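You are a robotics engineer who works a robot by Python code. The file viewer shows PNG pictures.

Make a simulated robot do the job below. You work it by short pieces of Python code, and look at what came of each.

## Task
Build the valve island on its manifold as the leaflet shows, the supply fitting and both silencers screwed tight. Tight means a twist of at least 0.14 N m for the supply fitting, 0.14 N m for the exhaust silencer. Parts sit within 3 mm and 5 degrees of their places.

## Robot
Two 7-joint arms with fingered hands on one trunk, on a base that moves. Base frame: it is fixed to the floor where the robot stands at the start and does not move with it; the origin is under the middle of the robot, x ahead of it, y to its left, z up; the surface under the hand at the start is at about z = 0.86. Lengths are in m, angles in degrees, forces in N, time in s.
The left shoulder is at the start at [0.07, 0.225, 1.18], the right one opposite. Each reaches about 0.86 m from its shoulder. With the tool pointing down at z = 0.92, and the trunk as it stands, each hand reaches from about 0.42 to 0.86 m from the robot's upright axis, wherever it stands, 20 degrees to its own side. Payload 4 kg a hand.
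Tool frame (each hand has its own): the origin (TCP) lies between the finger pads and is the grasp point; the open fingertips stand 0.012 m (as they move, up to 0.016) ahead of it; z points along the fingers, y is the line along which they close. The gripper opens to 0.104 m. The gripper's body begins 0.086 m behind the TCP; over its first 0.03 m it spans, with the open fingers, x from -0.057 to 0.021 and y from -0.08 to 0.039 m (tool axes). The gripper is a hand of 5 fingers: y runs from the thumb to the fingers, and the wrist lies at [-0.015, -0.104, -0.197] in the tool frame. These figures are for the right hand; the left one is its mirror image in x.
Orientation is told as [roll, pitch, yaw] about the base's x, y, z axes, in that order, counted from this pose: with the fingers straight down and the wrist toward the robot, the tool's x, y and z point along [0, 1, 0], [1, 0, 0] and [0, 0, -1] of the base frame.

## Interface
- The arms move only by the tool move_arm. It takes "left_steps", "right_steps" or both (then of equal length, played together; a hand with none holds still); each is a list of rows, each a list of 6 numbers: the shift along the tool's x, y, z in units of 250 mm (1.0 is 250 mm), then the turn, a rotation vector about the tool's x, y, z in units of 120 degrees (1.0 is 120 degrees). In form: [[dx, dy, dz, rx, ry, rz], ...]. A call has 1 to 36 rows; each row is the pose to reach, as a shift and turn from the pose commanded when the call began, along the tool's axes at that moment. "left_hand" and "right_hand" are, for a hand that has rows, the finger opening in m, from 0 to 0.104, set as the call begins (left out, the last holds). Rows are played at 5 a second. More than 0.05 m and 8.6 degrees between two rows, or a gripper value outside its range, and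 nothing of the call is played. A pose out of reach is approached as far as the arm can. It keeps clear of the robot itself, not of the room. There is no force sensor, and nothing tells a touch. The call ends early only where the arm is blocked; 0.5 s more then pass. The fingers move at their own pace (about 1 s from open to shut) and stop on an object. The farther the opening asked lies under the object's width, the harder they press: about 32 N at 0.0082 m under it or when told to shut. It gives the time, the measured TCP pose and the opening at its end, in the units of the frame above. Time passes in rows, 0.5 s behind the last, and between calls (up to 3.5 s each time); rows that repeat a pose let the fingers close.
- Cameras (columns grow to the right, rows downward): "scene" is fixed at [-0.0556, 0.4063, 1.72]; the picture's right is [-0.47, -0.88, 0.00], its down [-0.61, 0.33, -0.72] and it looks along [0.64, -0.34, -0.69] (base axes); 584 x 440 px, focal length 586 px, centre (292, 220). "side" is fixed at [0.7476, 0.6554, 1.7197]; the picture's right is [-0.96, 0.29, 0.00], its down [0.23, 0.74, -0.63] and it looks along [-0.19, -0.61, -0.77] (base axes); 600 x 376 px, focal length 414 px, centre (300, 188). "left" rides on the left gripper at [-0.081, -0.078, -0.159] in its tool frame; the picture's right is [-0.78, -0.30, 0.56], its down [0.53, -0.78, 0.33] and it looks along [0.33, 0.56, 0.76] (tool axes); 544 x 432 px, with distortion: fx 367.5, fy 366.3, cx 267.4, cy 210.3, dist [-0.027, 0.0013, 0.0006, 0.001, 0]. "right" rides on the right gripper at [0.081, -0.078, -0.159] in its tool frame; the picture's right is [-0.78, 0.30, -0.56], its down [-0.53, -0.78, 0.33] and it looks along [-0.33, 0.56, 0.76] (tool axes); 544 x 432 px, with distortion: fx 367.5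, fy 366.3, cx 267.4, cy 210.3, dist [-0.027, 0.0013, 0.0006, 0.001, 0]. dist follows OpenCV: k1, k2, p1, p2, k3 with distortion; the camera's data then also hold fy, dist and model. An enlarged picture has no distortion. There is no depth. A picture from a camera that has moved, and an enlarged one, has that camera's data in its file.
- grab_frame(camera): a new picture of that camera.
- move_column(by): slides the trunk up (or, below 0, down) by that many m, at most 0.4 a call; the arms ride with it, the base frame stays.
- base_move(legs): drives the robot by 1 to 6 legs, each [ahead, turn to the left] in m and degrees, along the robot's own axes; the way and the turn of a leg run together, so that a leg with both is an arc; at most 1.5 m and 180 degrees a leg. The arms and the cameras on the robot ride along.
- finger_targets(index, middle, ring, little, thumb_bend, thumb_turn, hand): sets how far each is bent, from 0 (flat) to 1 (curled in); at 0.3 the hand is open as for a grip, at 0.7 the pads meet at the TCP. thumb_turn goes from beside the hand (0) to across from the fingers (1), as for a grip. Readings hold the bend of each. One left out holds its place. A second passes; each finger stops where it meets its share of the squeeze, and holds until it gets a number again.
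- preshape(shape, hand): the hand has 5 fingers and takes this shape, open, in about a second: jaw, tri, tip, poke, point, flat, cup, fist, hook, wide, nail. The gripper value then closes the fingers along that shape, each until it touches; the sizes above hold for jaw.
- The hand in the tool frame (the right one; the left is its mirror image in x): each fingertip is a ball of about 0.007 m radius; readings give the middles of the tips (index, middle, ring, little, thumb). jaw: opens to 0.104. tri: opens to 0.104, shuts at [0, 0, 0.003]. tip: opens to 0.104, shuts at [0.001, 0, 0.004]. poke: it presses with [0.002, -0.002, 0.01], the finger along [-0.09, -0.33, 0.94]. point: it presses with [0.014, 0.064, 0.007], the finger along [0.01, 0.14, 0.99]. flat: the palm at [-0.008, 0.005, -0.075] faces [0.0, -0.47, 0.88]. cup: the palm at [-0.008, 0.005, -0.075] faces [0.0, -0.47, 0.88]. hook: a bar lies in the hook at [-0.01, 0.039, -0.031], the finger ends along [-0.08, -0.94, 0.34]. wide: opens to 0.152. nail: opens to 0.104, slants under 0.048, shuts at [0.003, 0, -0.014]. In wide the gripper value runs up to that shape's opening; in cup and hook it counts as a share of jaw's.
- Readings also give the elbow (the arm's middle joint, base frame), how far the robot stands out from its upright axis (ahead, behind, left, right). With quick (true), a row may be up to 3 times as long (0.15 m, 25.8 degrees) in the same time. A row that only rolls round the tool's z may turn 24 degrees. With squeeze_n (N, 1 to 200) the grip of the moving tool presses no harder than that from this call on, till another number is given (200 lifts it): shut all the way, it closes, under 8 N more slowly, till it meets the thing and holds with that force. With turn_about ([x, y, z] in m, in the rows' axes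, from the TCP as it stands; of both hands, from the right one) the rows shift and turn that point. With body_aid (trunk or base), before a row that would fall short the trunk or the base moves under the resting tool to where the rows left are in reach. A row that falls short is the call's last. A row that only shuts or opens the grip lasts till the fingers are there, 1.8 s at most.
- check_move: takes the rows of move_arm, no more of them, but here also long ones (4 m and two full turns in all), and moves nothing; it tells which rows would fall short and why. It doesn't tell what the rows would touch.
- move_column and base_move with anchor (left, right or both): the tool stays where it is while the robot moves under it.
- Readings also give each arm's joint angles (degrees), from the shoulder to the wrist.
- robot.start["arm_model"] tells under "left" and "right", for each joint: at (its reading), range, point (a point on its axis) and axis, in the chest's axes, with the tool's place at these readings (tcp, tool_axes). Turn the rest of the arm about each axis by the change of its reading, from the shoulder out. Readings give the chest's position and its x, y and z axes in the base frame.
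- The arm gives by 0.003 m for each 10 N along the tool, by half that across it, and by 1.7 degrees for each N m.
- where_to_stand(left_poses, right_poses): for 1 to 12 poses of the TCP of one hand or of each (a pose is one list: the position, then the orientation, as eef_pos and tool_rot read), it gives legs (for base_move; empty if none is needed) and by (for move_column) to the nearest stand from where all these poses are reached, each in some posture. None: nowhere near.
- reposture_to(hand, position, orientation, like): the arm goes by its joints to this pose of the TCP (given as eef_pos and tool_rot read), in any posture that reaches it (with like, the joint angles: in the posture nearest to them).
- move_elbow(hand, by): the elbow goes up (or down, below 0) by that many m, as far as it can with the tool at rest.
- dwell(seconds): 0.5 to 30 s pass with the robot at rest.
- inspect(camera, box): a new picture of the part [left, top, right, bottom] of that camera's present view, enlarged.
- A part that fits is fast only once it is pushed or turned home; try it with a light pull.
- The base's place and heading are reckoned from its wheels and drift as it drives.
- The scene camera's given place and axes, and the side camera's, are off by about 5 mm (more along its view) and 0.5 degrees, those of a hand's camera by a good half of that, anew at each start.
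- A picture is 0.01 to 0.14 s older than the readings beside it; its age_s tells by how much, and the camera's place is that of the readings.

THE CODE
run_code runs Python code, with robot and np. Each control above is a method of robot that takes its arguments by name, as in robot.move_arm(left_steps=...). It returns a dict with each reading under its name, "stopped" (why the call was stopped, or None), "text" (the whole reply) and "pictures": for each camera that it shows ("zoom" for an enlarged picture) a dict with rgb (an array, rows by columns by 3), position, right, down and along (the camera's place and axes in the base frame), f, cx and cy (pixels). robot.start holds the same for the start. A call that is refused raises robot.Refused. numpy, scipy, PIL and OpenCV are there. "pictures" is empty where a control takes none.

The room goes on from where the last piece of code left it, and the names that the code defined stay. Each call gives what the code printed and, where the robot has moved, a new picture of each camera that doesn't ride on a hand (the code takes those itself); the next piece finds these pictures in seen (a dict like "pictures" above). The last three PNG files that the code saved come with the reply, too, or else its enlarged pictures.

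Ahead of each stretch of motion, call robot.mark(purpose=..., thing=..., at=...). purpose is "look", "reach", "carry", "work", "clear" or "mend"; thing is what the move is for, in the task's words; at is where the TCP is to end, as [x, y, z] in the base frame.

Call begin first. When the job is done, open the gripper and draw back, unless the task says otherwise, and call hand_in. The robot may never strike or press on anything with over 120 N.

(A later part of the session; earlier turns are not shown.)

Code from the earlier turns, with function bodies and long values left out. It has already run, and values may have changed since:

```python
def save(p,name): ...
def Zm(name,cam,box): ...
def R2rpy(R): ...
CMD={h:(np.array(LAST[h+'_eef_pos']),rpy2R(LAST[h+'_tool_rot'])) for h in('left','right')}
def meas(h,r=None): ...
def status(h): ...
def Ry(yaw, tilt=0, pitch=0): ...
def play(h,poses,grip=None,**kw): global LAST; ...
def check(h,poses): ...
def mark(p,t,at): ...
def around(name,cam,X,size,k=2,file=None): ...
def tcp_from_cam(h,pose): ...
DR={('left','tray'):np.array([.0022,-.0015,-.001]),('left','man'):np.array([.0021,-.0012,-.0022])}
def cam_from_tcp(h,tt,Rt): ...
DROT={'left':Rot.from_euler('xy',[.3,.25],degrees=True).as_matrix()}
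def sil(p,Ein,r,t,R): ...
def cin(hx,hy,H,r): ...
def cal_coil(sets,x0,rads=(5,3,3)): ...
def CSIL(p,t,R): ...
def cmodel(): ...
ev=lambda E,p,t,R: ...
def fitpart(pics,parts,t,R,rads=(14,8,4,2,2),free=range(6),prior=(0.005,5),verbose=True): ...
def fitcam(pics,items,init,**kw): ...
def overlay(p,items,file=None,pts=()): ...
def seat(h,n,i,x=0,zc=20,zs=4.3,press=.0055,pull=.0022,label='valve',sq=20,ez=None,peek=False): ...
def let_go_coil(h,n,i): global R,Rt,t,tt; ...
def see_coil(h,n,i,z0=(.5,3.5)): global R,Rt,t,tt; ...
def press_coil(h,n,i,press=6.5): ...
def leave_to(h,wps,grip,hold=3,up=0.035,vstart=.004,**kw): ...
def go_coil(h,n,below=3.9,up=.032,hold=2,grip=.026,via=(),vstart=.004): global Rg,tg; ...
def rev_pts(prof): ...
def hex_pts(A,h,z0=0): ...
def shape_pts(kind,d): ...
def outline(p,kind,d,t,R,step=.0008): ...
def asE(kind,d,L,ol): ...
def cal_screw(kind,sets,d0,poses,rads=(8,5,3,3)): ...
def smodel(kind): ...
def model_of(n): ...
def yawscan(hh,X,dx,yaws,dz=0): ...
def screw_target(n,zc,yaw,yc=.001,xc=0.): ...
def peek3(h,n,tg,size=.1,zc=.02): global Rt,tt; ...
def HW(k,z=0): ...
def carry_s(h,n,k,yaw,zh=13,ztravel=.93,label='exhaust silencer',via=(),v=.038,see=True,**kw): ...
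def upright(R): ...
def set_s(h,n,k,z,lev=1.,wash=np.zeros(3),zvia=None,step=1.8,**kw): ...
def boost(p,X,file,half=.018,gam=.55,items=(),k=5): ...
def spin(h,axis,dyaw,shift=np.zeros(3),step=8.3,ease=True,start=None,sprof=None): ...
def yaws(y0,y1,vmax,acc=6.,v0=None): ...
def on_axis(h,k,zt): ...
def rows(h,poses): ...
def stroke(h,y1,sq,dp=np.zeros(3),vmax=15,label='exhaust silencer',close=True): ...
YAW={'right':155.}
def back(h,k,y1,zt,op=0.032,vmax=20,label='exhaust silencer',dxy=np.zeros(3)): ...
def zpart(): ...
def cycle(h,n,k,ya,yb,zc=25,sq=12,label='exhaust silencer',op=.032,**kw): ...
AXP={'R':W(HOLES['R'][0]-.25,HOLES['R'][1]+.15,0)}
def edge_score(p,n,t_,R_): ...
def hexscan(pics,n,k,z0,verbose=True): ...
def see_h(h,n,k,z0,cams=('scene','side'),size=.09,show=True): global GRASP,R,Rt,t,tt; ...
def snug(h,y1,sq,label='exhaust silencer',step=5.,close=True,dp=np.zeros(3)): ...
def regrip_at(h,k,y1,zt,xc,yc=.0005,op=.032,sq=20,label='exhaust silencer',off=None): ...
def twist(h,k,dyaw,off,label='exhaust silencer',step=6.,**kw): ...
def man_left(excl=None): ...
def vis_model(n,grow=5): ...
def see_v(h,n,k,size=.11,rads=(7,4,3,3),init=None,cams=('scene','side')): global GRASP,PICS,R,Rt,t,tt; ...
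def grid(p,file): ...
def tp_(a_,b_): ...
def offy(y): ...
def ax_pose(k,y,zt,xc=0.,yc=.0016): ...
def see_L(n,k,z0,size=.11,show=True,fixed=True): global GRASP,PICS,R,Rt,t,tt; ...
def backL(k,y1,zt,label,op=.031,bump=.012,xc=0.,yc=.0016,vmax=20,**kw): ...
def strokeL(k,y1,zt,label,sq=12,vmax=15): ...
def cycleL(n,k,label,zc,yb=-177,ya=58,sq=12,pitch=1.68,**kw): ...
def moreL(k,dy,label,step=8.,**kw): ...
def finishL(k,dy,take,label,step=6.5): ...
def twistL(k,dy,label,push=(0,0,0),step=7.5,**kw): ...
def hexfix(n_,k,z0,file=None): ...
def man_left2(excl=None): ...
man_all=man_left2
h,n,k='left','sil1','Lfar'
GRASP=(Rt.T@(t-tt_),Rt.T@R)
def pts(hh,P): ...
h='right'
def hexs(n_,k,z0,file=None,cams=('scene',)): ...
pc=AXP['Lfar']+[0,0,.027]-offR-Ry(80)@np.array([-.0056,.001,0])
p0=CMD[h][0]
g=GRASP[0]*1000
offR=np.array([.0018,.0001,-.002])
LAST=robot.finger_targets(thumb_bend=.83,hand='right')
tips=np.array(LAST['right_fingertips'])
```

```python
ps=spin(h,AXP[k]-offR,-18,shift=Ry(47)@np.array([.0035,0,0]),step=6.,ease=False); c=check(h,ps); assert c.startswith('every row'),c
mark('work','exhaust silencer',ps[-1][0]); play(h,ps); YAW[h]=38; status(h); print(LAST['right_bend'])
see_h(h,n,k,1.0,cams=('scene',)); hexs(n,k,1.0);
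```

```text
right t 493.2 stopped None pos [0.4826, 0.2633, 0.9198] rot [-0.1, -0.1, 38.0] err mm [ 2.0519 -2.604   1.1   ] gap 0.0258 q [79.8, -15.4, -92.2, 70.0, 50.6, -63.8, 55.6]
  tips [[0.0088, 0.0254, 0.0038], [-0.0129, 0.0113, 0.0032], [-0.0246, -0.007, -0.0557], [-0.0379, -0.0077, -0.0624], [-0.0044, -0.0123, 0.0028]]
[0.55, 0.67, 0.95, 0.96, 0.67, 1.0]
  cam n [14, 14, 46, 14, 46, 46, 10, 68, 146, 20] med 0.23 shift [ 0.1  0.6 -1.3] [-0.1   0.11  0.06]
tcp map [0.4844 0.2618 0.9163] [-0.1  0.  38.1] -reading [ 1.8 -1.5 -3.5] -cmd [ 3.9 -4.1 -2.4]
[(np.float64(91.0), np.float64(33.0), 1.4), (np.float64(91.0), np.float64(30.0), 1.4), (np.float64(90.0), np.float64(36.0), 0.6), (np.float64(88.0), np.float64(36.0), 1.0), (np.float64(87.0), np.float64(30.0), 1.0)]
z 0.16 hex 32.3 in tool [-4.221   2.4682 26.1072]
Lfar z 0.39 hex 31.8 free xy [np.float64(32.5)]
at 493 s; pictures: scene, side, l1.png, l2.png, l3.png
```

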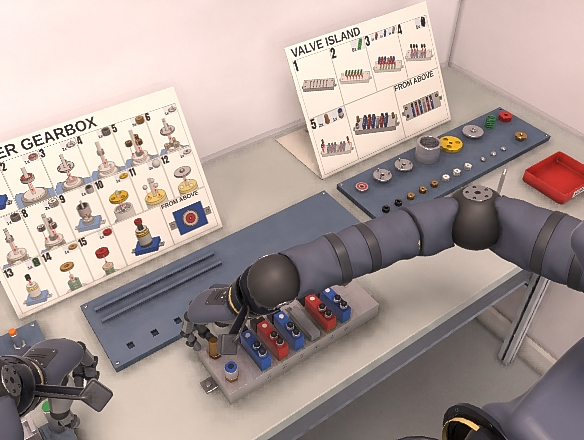

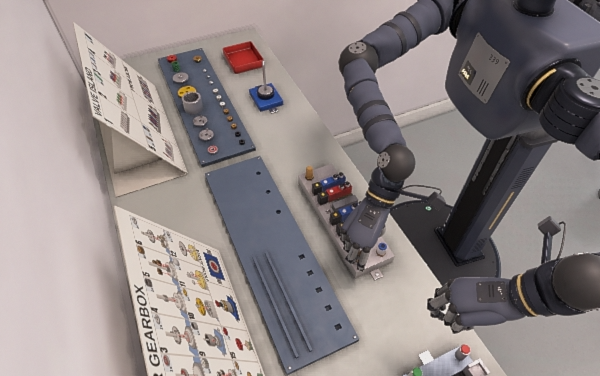

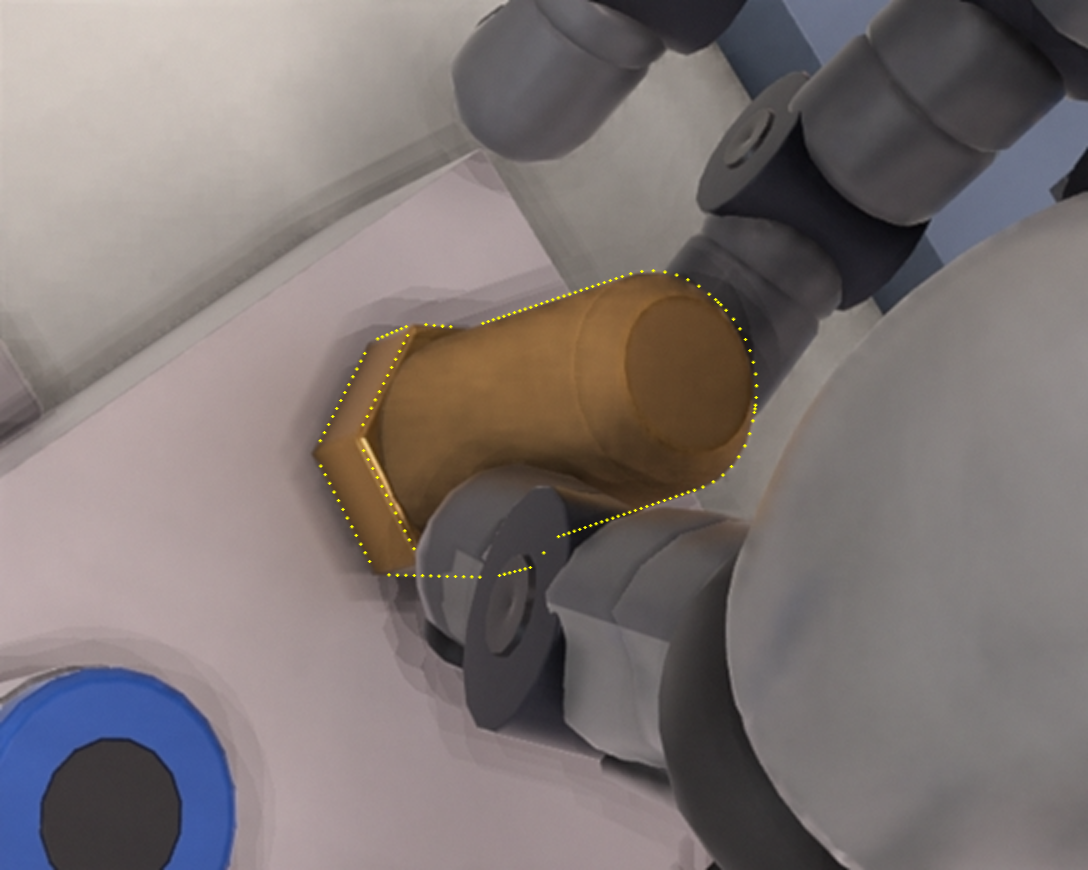

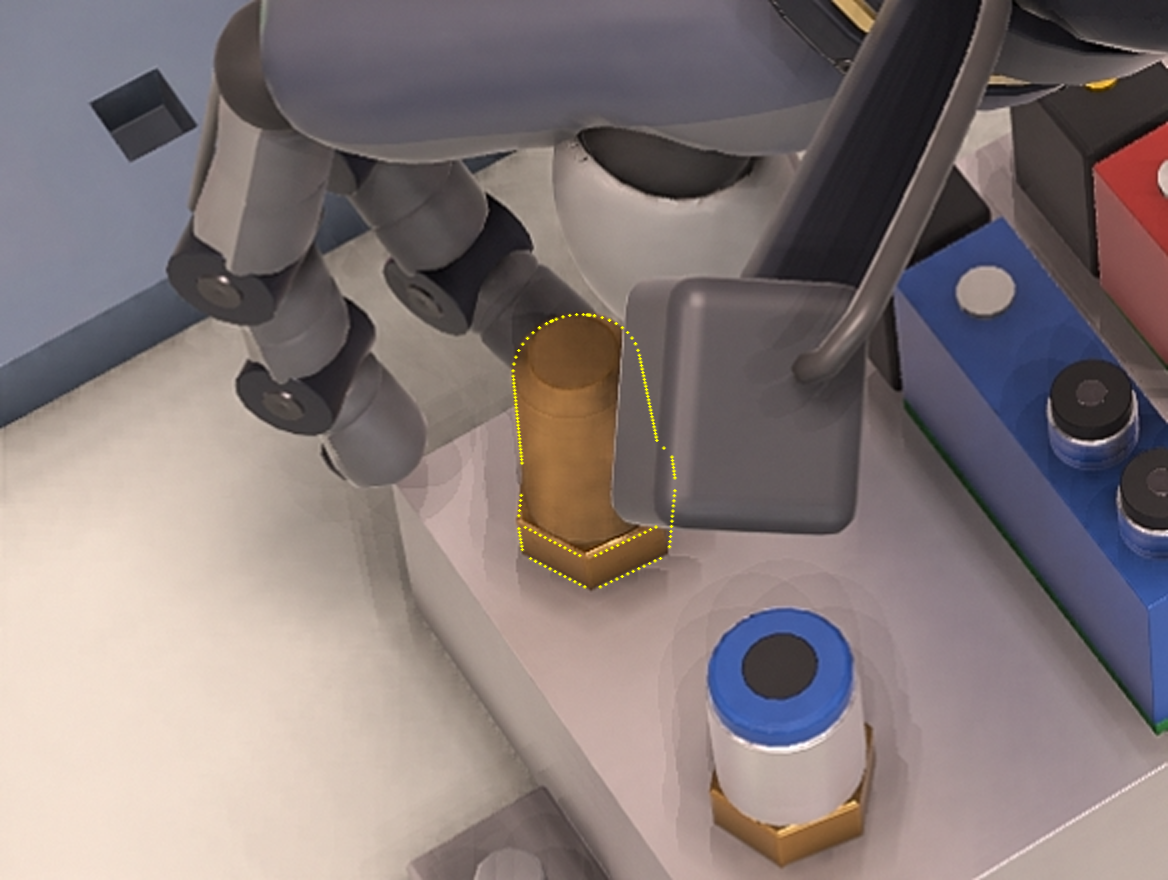

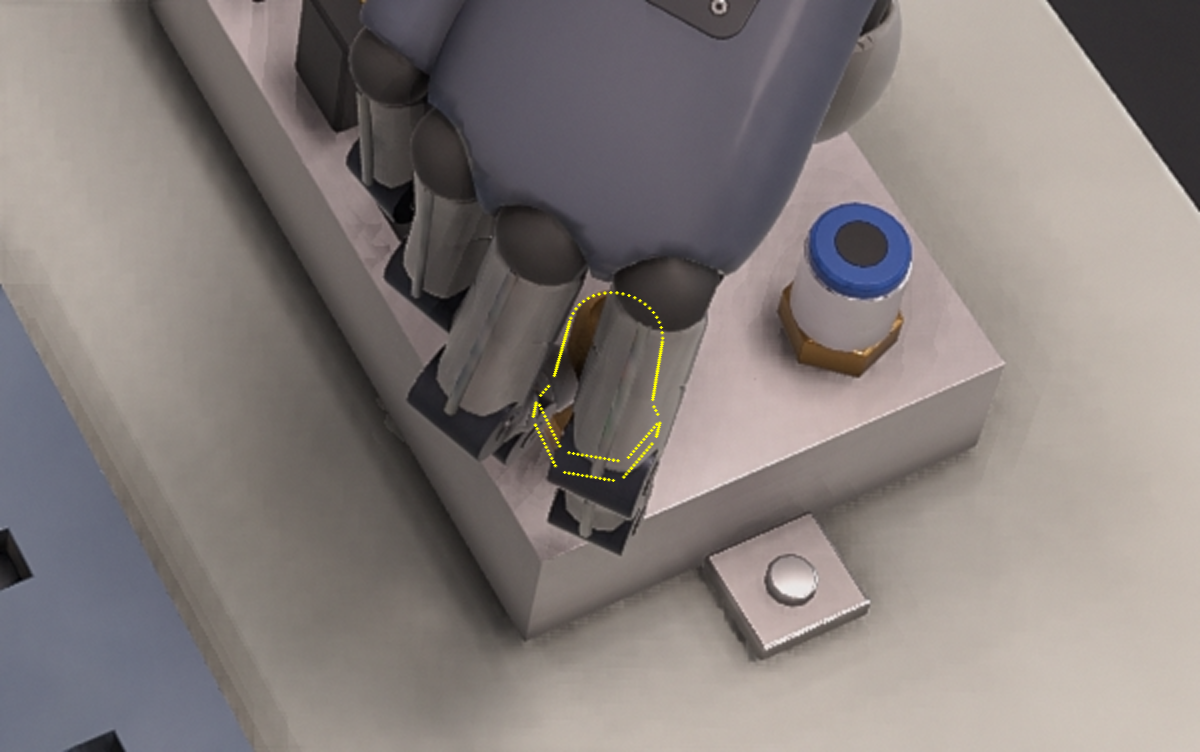

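```python
def camposeR(k,h='right',n_=3):
    out=[]
    for i in range(n_):
        X=HW(k,16); pics=[around('a_l',h,X,.11),Zm('a_w',h,[0,192,300,432]),Zm('a_w2',h,[0,0,300,240])]
        pm,Rm=meas(h); t0=pm+DR[h,'man']
        import io,contextlib
        with contextlib.redirect_stdout(io.StringIO()): ps=fitcam(pics,man_all(k),cam_from_tcp(h,t0,DROT[h]@Rm),rads=(8,5,3,3),pivot=t0)
        tt,Rt=tcp_from_cam(h,ps); out.append(np.r_[tt*1000,R2rpy(Rt)])
    out=np.array(out); print(np.round(out.mean(0),3),'sd',np.round(out.std(0),3)); return out.mean(0)
def full(h): 
    b=robot.grab_frame(camera=h)['pictures'][h]; b['cam']=h; return b
A0=camposeR(k); B0=[full('right') for i in range(3)]; Z0=[Zm('z%d'%i,'right',bx) for i,bx in enumerate([[0,0,272,216],[0,216,272,432],[272,0,544,216]])]; L0=dict(LAST)
p0,Rc=CMD[h]; mark('clear','exhaust silencer',p0); play(h,[(p0,Rc)]*2,.038); status(h); print(LAST['right_bend'])
A1=camposeR(k); B1=[full('right') for i in range(3)]; Z1=[Zm('z%d'%i,'right',bx) for i,bx in enumerate([[0,0,272,216],[0,216,272,432],[272,0,544,216]])]
print('loaded - free',np.round(A0-A1,3),'in tool',Rc.T@(A0-A1)[:3]); hexs(n,k,1.0)
save(np.hstack([B0[0]['rgb'],B1[0]['rgb']]),'l1.png')
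```

```text
[484.095 261.969 917.237  -0.481  -0.052  38.099] sd [0.003 0.001 0.011 0.002 0.006 0.001]
right t 494.7 stopped None pos [0.4811, 0.2662, 0.9185] rot [-0.1, 0.0, 38.2] err mm [ 0.5519  0.296  -0.2   ] gap 0.0377 q [79.8, -15.7, -92.2, 69.9, 50.7, -63.7, 55.7]
  tips [[0.0088, 0.0254, 0.0038], [-0.0085, 0.0268, 0.0039], [-0.0246, -0.007, -0.0557], [-0.0379, -0.0077, -0.0624], [-0.0007, -0.027, 0.0033]]
[0.55, 0.56, 0.95, 0.96, 0.56, 1.0]
[482.122 265.047 915.978   0.038   0.116  38.214] sd [0.002 0.003 0.003 0.001 0.001 0.003]
loaded - free [ 1.973 -3.078  1.26  -0.519 -0.168 -0.115] in tool [-3.6408 -0.3401 -1.2595]
Lfar z 0.42 hex 32.0 free xy [np.float64(32.9)]
at 495 s; pictures: scene, side, l1.png
```

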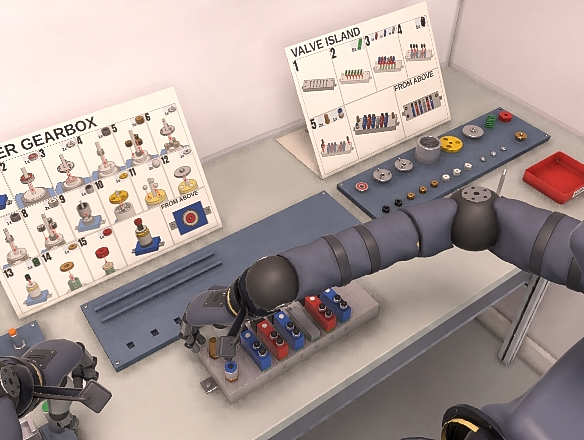

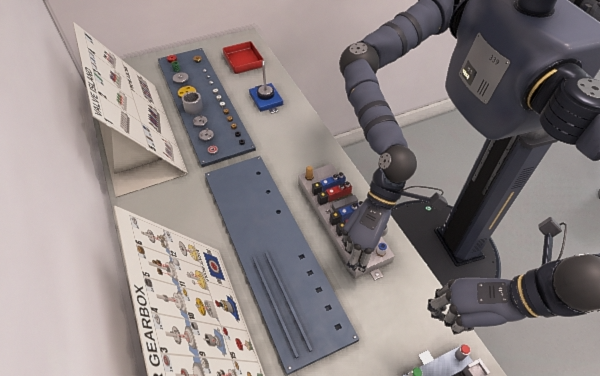

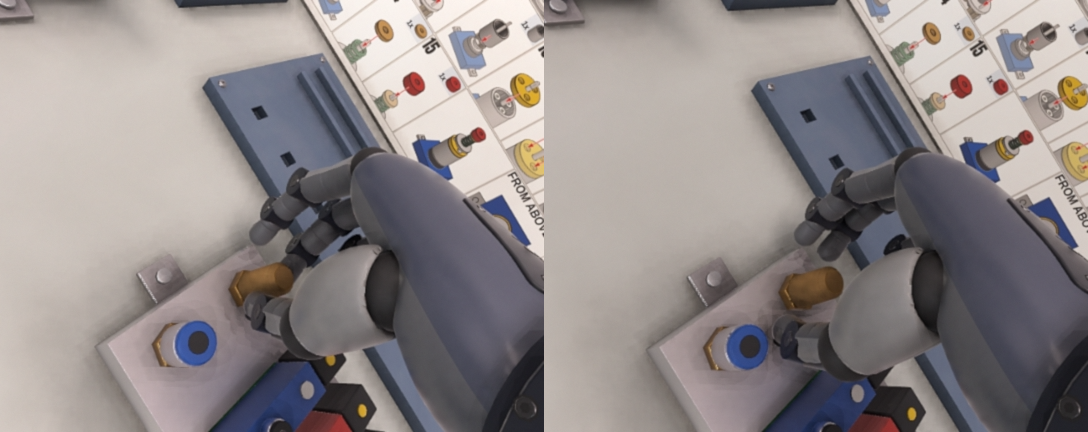

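```python
def rpose(k,y,z,xc,yc): return (AXP[k]+[0,0,z/1000]-offR-Ry(y)@np.array([xc,yc,0])/1000,Ry(y))
offR=np.array([.0018,-.0004,-.002])
ys=np.linspace(38,92,8)[1:]; g0=Rc.T@(AXP[k]-offR-p0)*1000; print(g0)
ps=[rpose(k,y,26.7+3*np.sin(np.pi*u),g0[0]+(-6.6-g0[0])*u,g0[1]+(1.-g0[1])*u) for y,u in zip(ys,np.linspace(0,1,8)[1:])]
c=check(h,ps); assert c.startswith('every row'),c
mark('reach','exhaust silencer',ps[-1][0]); play(h,ps,.030); YAW[h]=92; status(h)
see_h(h,n,k,1.0,cams=('scene',))
```

```text
[-8.4659  1.8206 26.7   ]
right t 496.5 stopped None pos [0.4793, 0.2601, 0.9179] rot [0.2, -0.1, 92.6] err mm [-1.3339  0.9761 -0.8   ] gap 0.0285 q [77.2, -14.3, -85.0, 54.2, 92.8, -56.1, -29.9]
  tips [[0.0082, 0.0226, 0.004], [-0.0096, 0.021, 0.0047], [-0.0246, -0.007, -0.0557], [-0.0362, -0.0079, -0.0617], [-0.0007, -0.0231, 0.0022]]
  cam n [17, 17, 18, 49, 15, 60, 60, 115, 20, 113, 168, 20, 15, 15, 55, 8] med 0.24 shift [0.8 0.1 0.1] [-0.11 -0.42 -0.11]
tcp map [0.4818 0.2583 0.9154] [-0.2  0.  92.5] -reading [ 2.5 -1.8 -2.5] -cmd [ 1.2 -0.8 -3.3]
[(np.float64(92.0), np.float64(30.0), 0.6), (np.float64(90.0), np.float64(33.0), 0.6), (np.float64(89.0), np.float64(33.0), 1.4), (np.float64(89.0), np.float64(30.0), 1.4), (np.float64(88.0), np.float64(24.0), 1.0)]
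z 0.47 hex 33.3 in tool [-7.1331  1.3327 24.9343]
at 496 s; pictures: scene, side, l1.png, l2.png, l3.png
```

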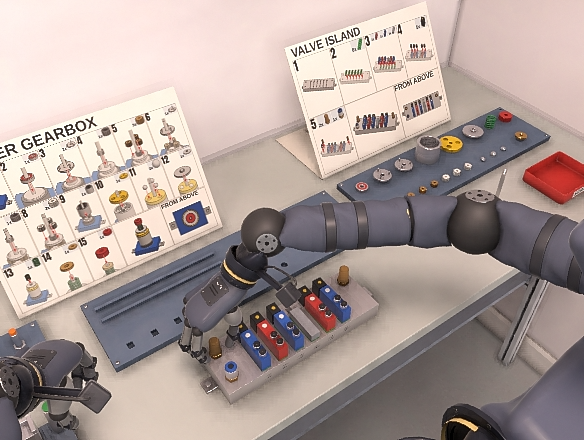

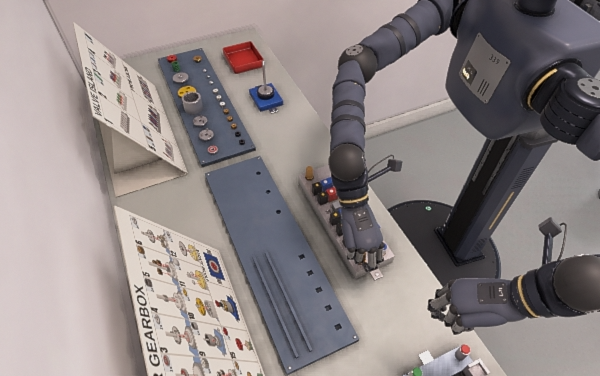

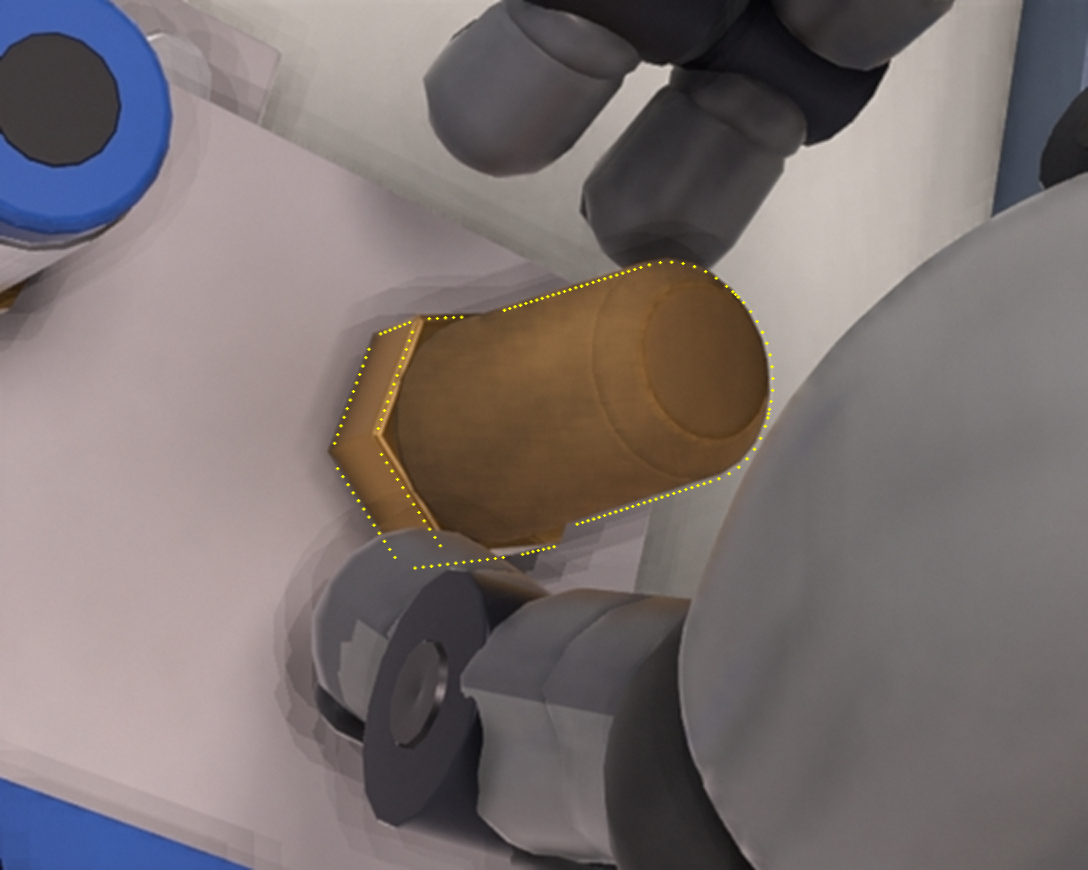

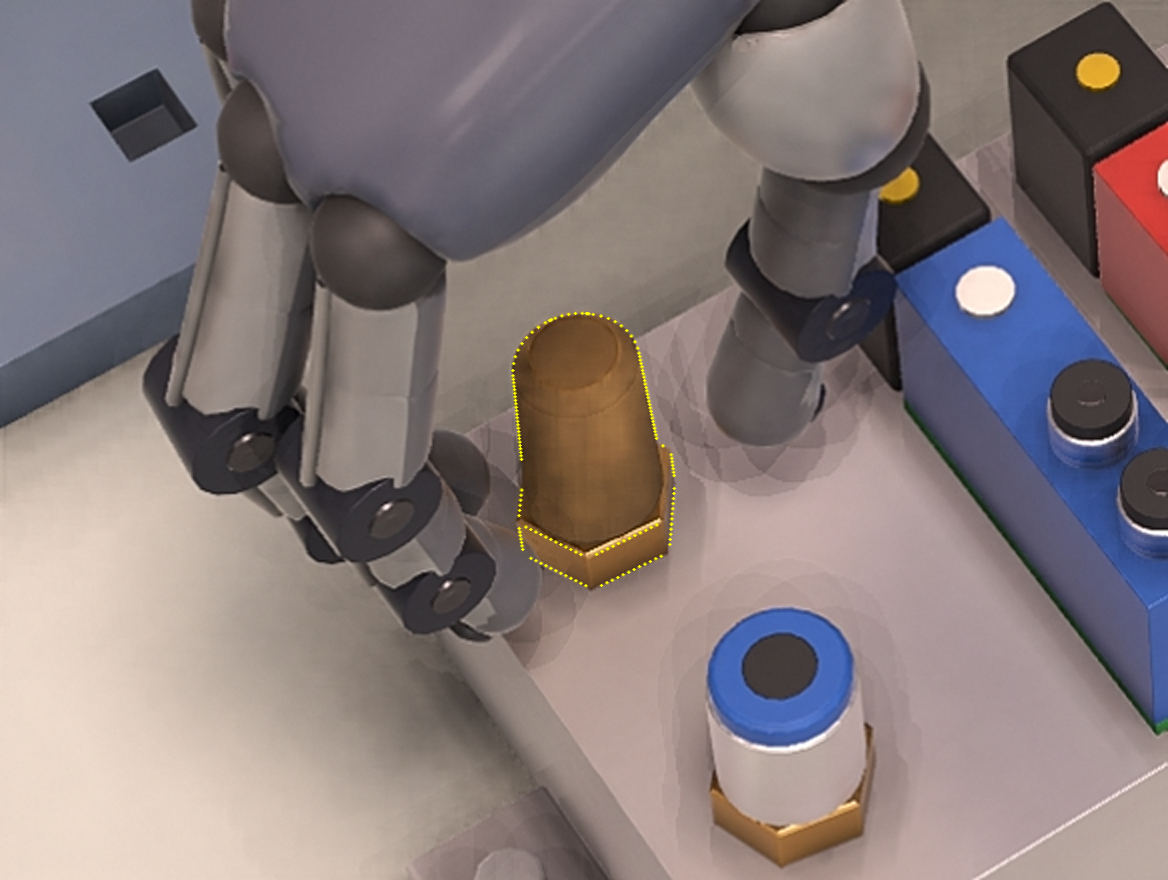

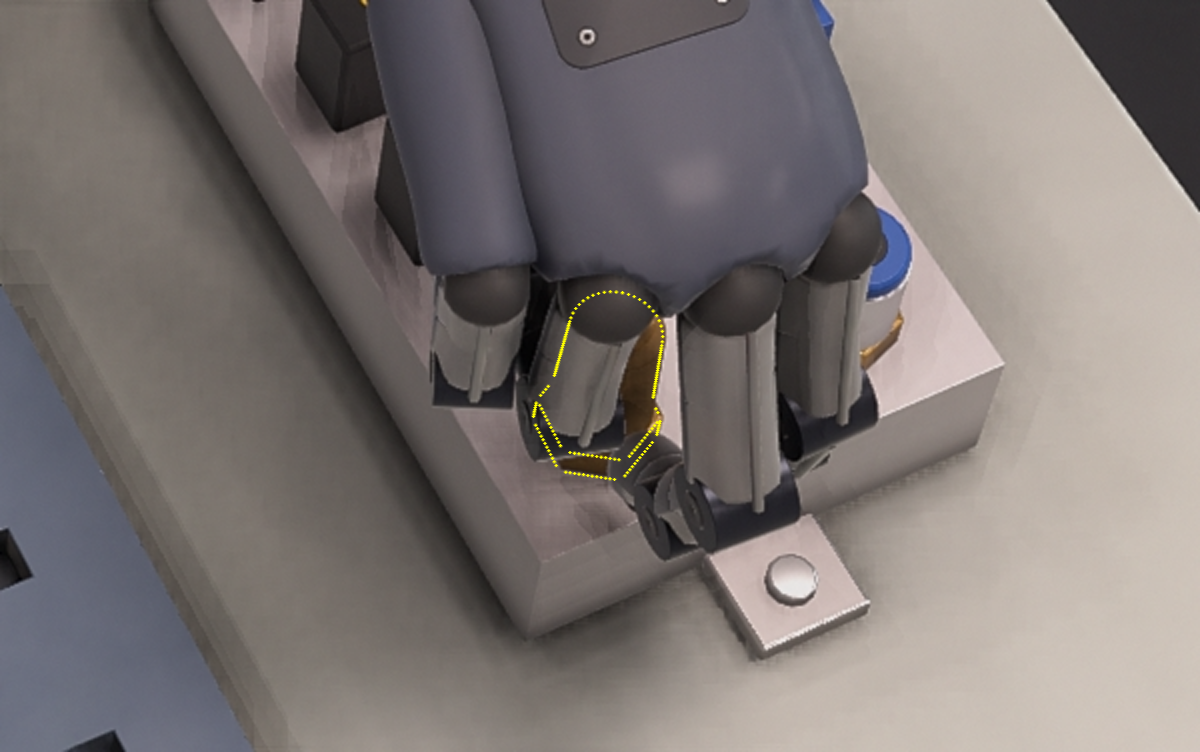

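```python
mark('work','exhaust silencer',CMD[h][0])
LAST=robot.finger_targets(middle=.8,hand='right'); status(h); print(LAST['right_bend']); see_h(h,n,k,1.0,cams=('scene',),show=False)
if LAST['right_fingertips'][1][1]>.008:
    LAST=robot.finger_targets(thumb_bend=.83,hand='right'); status(h); print(LAST['right_bend'])
see_h(h,n,k,1.0,cams=('scene',)); hexs(n,k,1.0);
```

```text
right t 497.3 stopped None pos [0.478, 0.2654, 0.9163] rot [0.3, -0.2, 92.7] err mm [-2.6339  6.2761 -2.4   ] gap 0.0299 q [77.1, -14.7, -85.0, 53.9, 92.9, -55.9, -30.0]
  tips [[0.0082, 0.0226, 0.004], [-0.0129, 0.0075, -0.0011], [-0.0246, -0.007, -0.0557], [-0.0362, -0.0079, -0.0617], [-0.0007, -0.0231, 0.0022]]
[0.59, 0.71, 0.95, 0.96, 0.59, 1.0]
  cam n [23, 23, 19, 48, 16, 71, 71, 113, 20, 182, 169, 20, 12, 12, 30] med 0.25 shift [ 0.2 -1.   0.8] [-0.14 -0.41  0.03]
tcp map [0.4801 0.2625 0.9145] [-0.1 -0.  92.7] -reading [ 2.1 -2.9 -1.8] -cmd [-0.5  3.4 -4.2]
[(np.float64(81.0), np.float64(30.0), 0.6), (np.float64(80.0), np.float64(33.0), 0.6), (np.float64(79.0), np.float64(33.0), 1.4), (np.float64(76.0), np.float64(24.0), 1.0), (np.float64(75.0), np.float64(30.0), 1.4)]
z 0.43 hex 31.0 in tool [-8.6939 -2.9784 24.0854]
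  cam n [22, 22, 19, 48, 16, 72, 72, 115, 20, 183, 169, 20, 13, 13, 30] med 0.24 shift [ 0.1 -0.7  0.6] [-0.14 -0.41  0.03]
tcp map [0.4801 0.2625 0.9145] [-0.1 -0.  92.7] -reading [ 2.1 -2.9 -1.8] -cmd [-0.5  3.4 -4.2]
[(np.float64(81.0), np.float64(30.0), 0.6), (np.float64(81.0), np.float64(33.0), 0.6), (np.float64(78.0), np.float64(33.0), 1.4), (np.float64(76.0), np.float64(24.0), 1.0), (np.float64(75.0), np.float64(27.0), 0.6)]
z 0.42 hex 30.8 in tool [-8.6996 -2.9669 24.1225]
Lfar z 0.56 hex 31.9 free xy [np.float64(31.9)]
at 497 s; pictures: scene, side, l1.png, l2.png, l3.png
```

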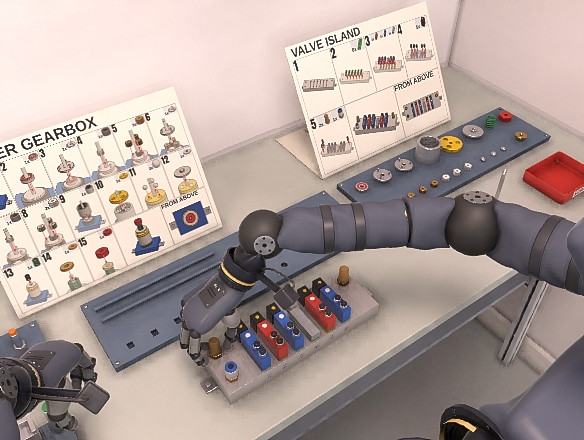

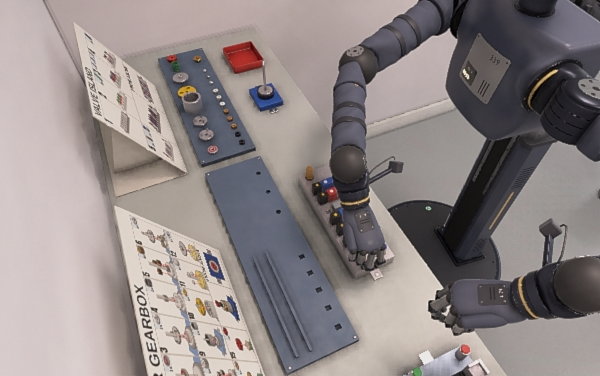

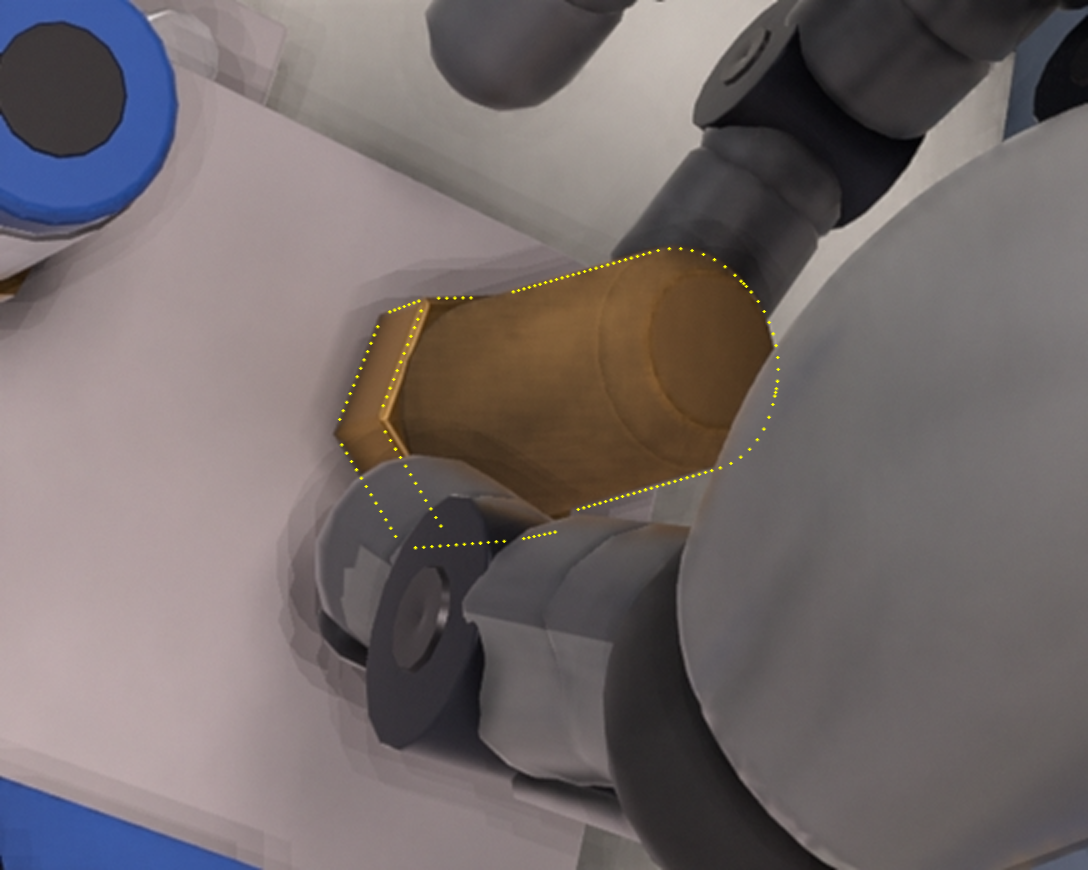

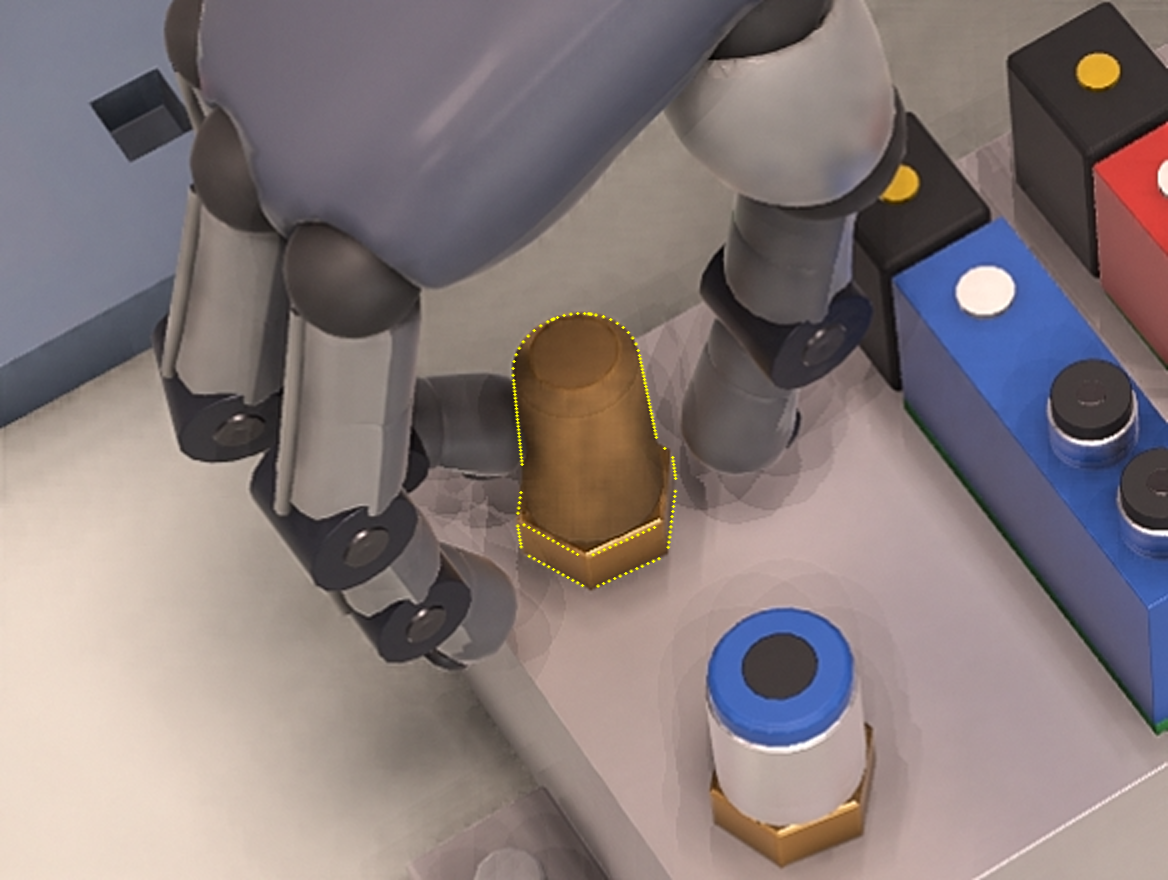

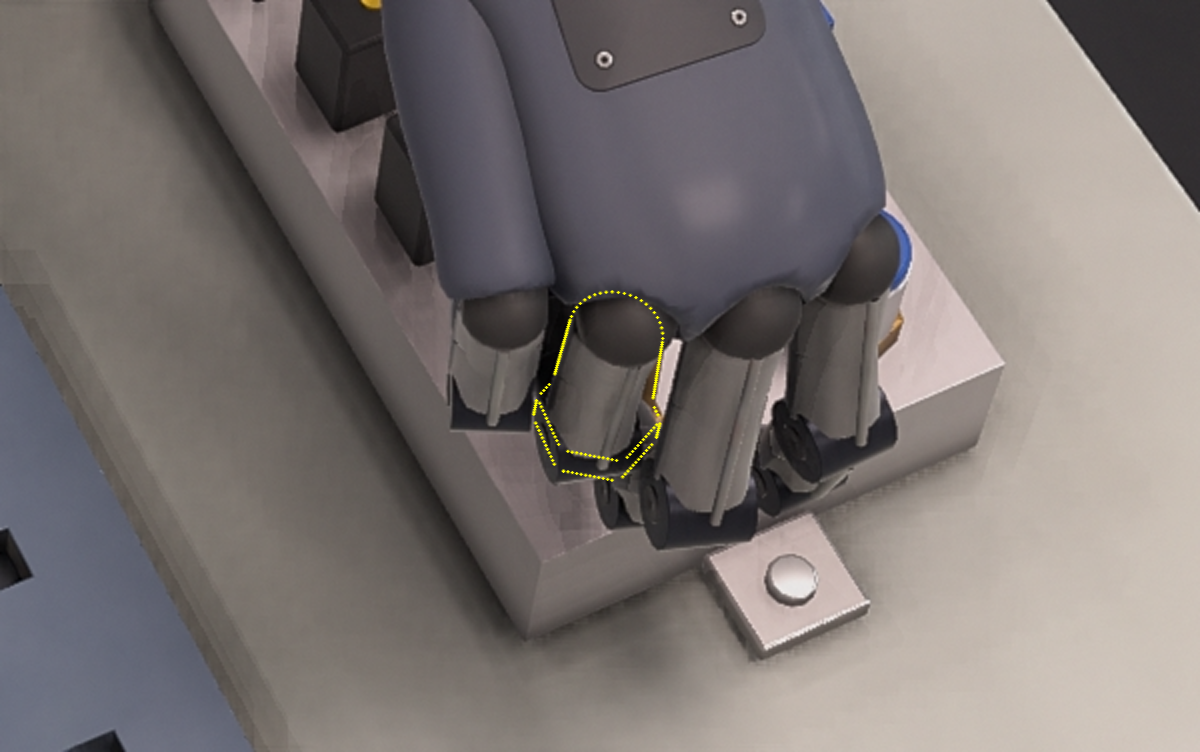

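```python
LAST=robot.finger_targets(thumb_bend=.83,hand='right'); status(h); print(LAST['right_bend'])
see_h(h,n,k,1.0,cams=('scene',)); hexs(n,k,1.0);
```

```text
right t 498.6 stopped None pos [0.4791, 0.2656, 0.9165] rot [0.2, -0.2, 92.7] err mm [-1.5339  6.4761 -2.2   ] gap 0.0008 q [77.1, -14.8, -84.9, 53.7, 92.8, -55.9, -30.0]
  tips [[0.0089, 0.024, 0.0044], [-0.0098, 0.0099, -0.0012], [-0.0246, -0.007, -0.0557], [-0.0362, -0.0079, -0.0617], [0.0057, 0.0179, -0.01]]
[0.57, 0.71, 0.95, 0.96, 0.83, 1.0]
  cam n [31, 31, 15, 52, 15, 79, 79, 114, 20, 182, 168, 20, 13, 13, 32] med 0.34 shift [ 0.1 -0.2  0.1] [-0.15 -0.06  0.05]
tcp map [0.4813 0.2631 0.9144] [ 0.2 -0.  92.7] -reading [ 2.2 -2.5 -2.1] -cmd [ 0.7  3.9 -4.3]
[(np.float64(100.0), np.float64(33.0), 0.6), (np.float64(98.0), np.float64(30.0), 0.6), (np.float64(95.0), np.float64(36.0), 0.6), (np.float64(95.0), np.float64(33.0), 1.4), (np.float64(92.0), np.float64(36.0), 1.0)]
z 0.43 hex 31.9 in tool [-7.6153 -3.485  23.9705]
Lfar z 0.47 hex 33.1 free xy [np.float64(33.0)]
at 499 s; pictures: scene, side, l1.png, l2.png, l3.png
```

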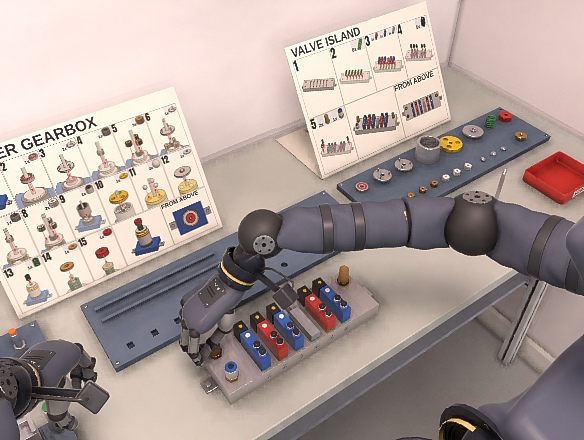

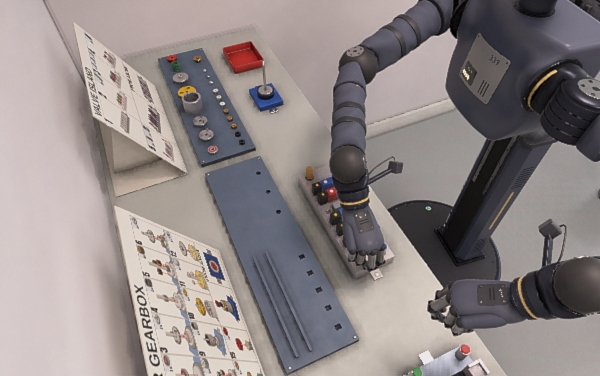

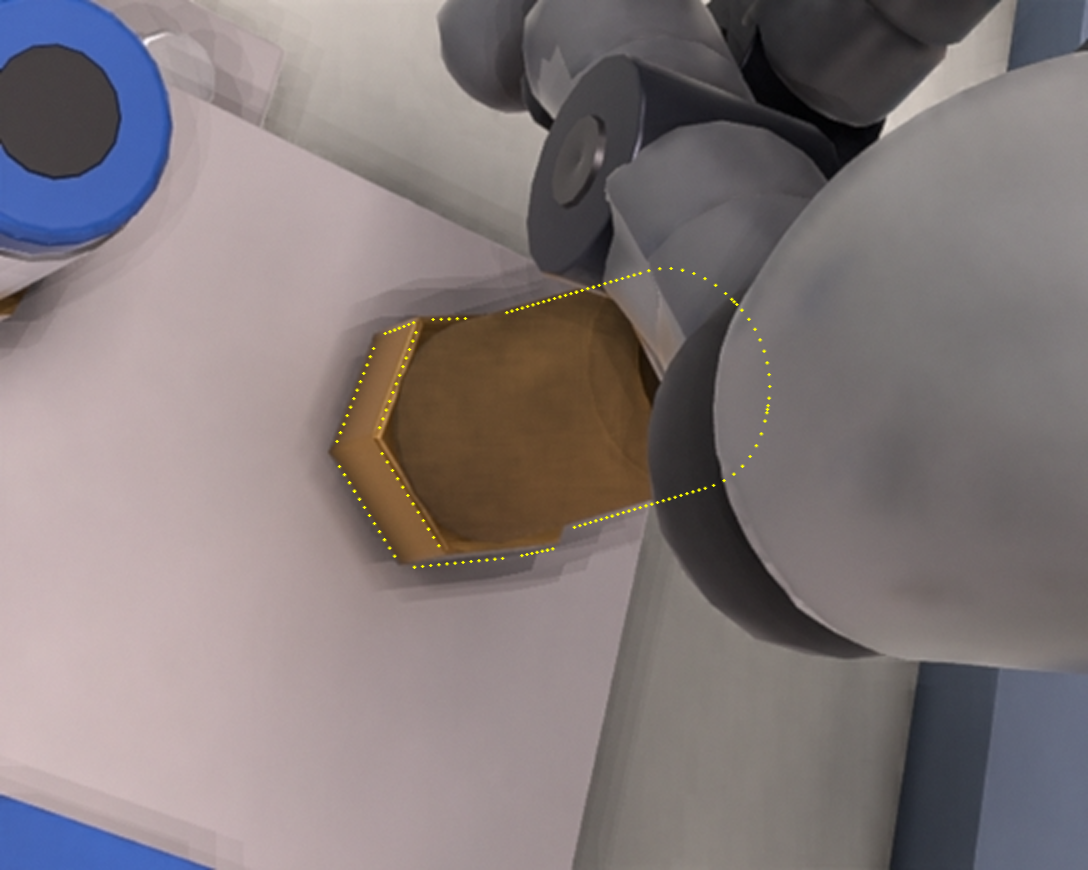

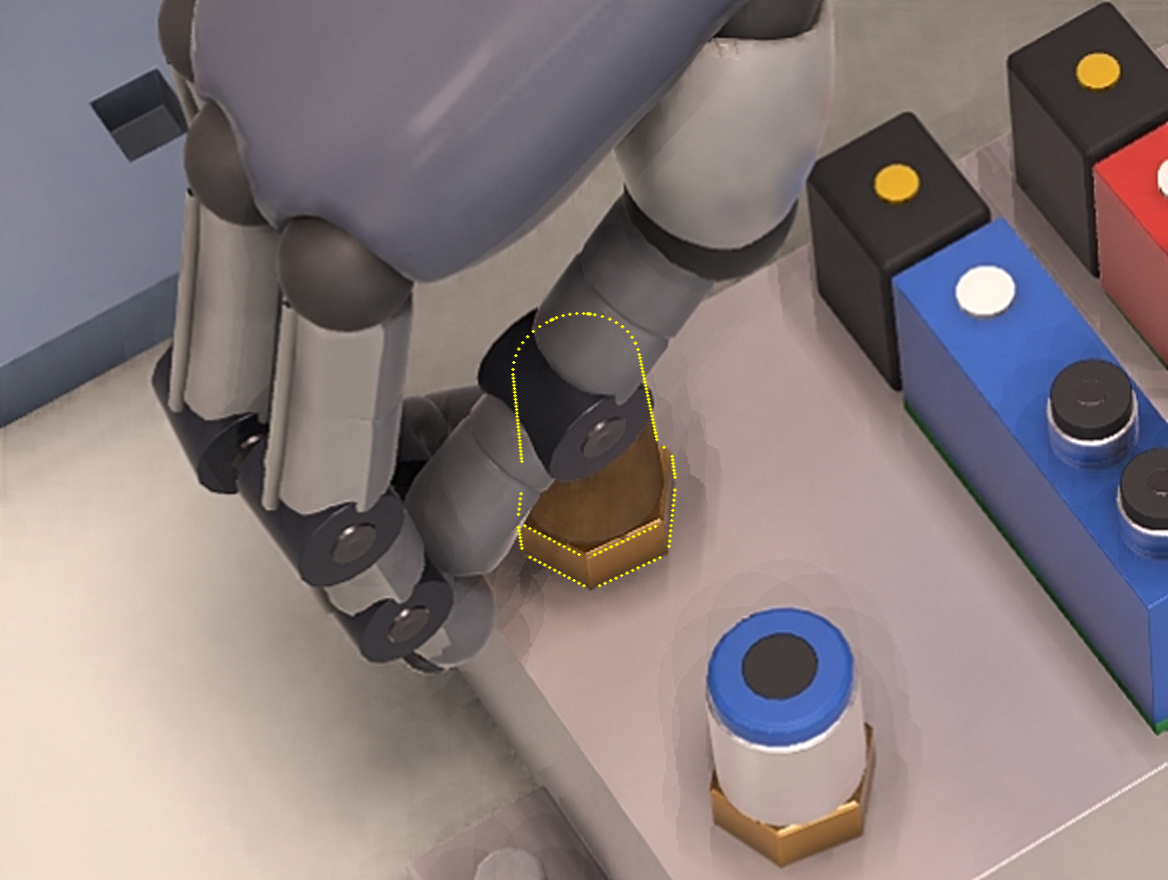

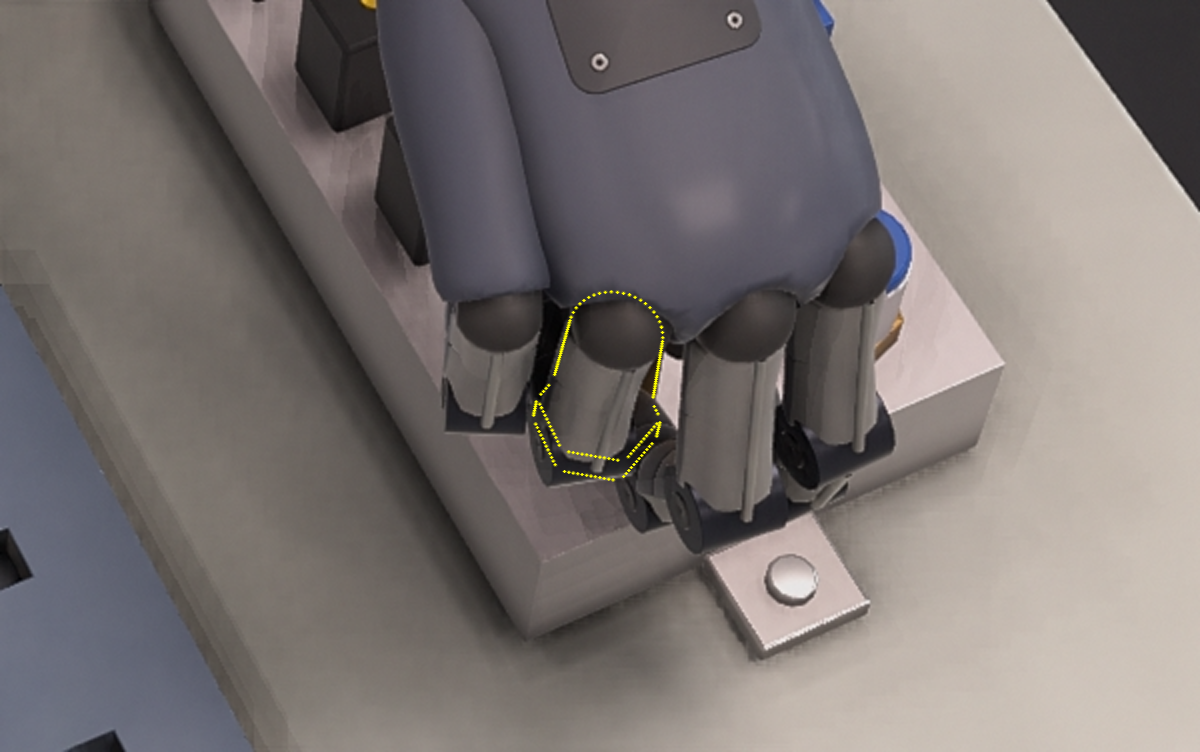

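```python
p0,Rc=CMD[h]; pc=p0+Rc@np.array([-.0035,0,0]); mark('mend','exhaust silencer',pc)
LAST=robot.finger_targets(thumb_bend=.59,hand='right'); print(LAST['right_bend'],LAST['right_fingertips'])
if LAST['right_bend'][4]<.63:
    play(h,[((p0+pc)/2,Rc),(pc,Rc)]); status(h); print(LAST['right_bend'])
see_h(h,n,k,1.0,cams=('scene',)); hexs(n,k,1.0);
```

```text
[0.58, 0.72, 0.95, 0.96, 0.6, 1.0] [[0.0085, 0.0227, 0.0044], [-0.0101, 0.0071, -0.0021], [-0.0246, -0.007, -0.0557], [-0.0362, -0.0079, -0.0617], [-0.0001, -0.0206, 0.003]]
right t 500.6 stopped None pos [0.4793, 0.2673, 0.9192] rot [0.1, -0.2, 93.0] err mm [-4.8317  8.0539  0.5   ] gap 0.0302 q [77.1, -15.3, -84.5, 52.7, 93.3, -56.3, -31.1]
  tips [[0.0085, 0.0227, 0.0044], [-0.0101, 0.0071, -0.0021], [-0.0246, -0.007, -0.0557], [-0.0362, -0.0079, -0.0617], [-0.0005, -0.0216, 0.0033]]
[0.58, 0.72, 0.95, 0.96, 0.59, 1.0]
  cam n [19, 19, 17, 49, 16, 64, 64, 113, 20, 186, 167, 20, 12, 12, 22] med 0.24 shift [-0.  -0.5  0.2] [-0.03 -0.31 -0.07]
tcp map [0.4814 0.2644 0.9173] [-0.2 -0.2 92.9] -reading [ 2.1 -2.9 -1.9] -cmd [-2.7  5.1 -1.4]
[(np.float64(89.0), np.float64(33.0), 0.6), (np.float64(87.0), np.float64(30.0), 0.6), (np.float64(81.0), np.float64(24.0), 1.4), (np.float64(81.0), np.float64(27.0), 0.6), (np.float64(80.0), np.float64(30.0), 1.4)]
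z 0.3 hex 31.8 in tool [-7.2739 -4.8954 26.9803]
Lfar z 0.57 hex 32.5 free xy [np.float64(32.7)]
at 501 s; pictures: scene, side, l1.png, l2.png, l3.png
```

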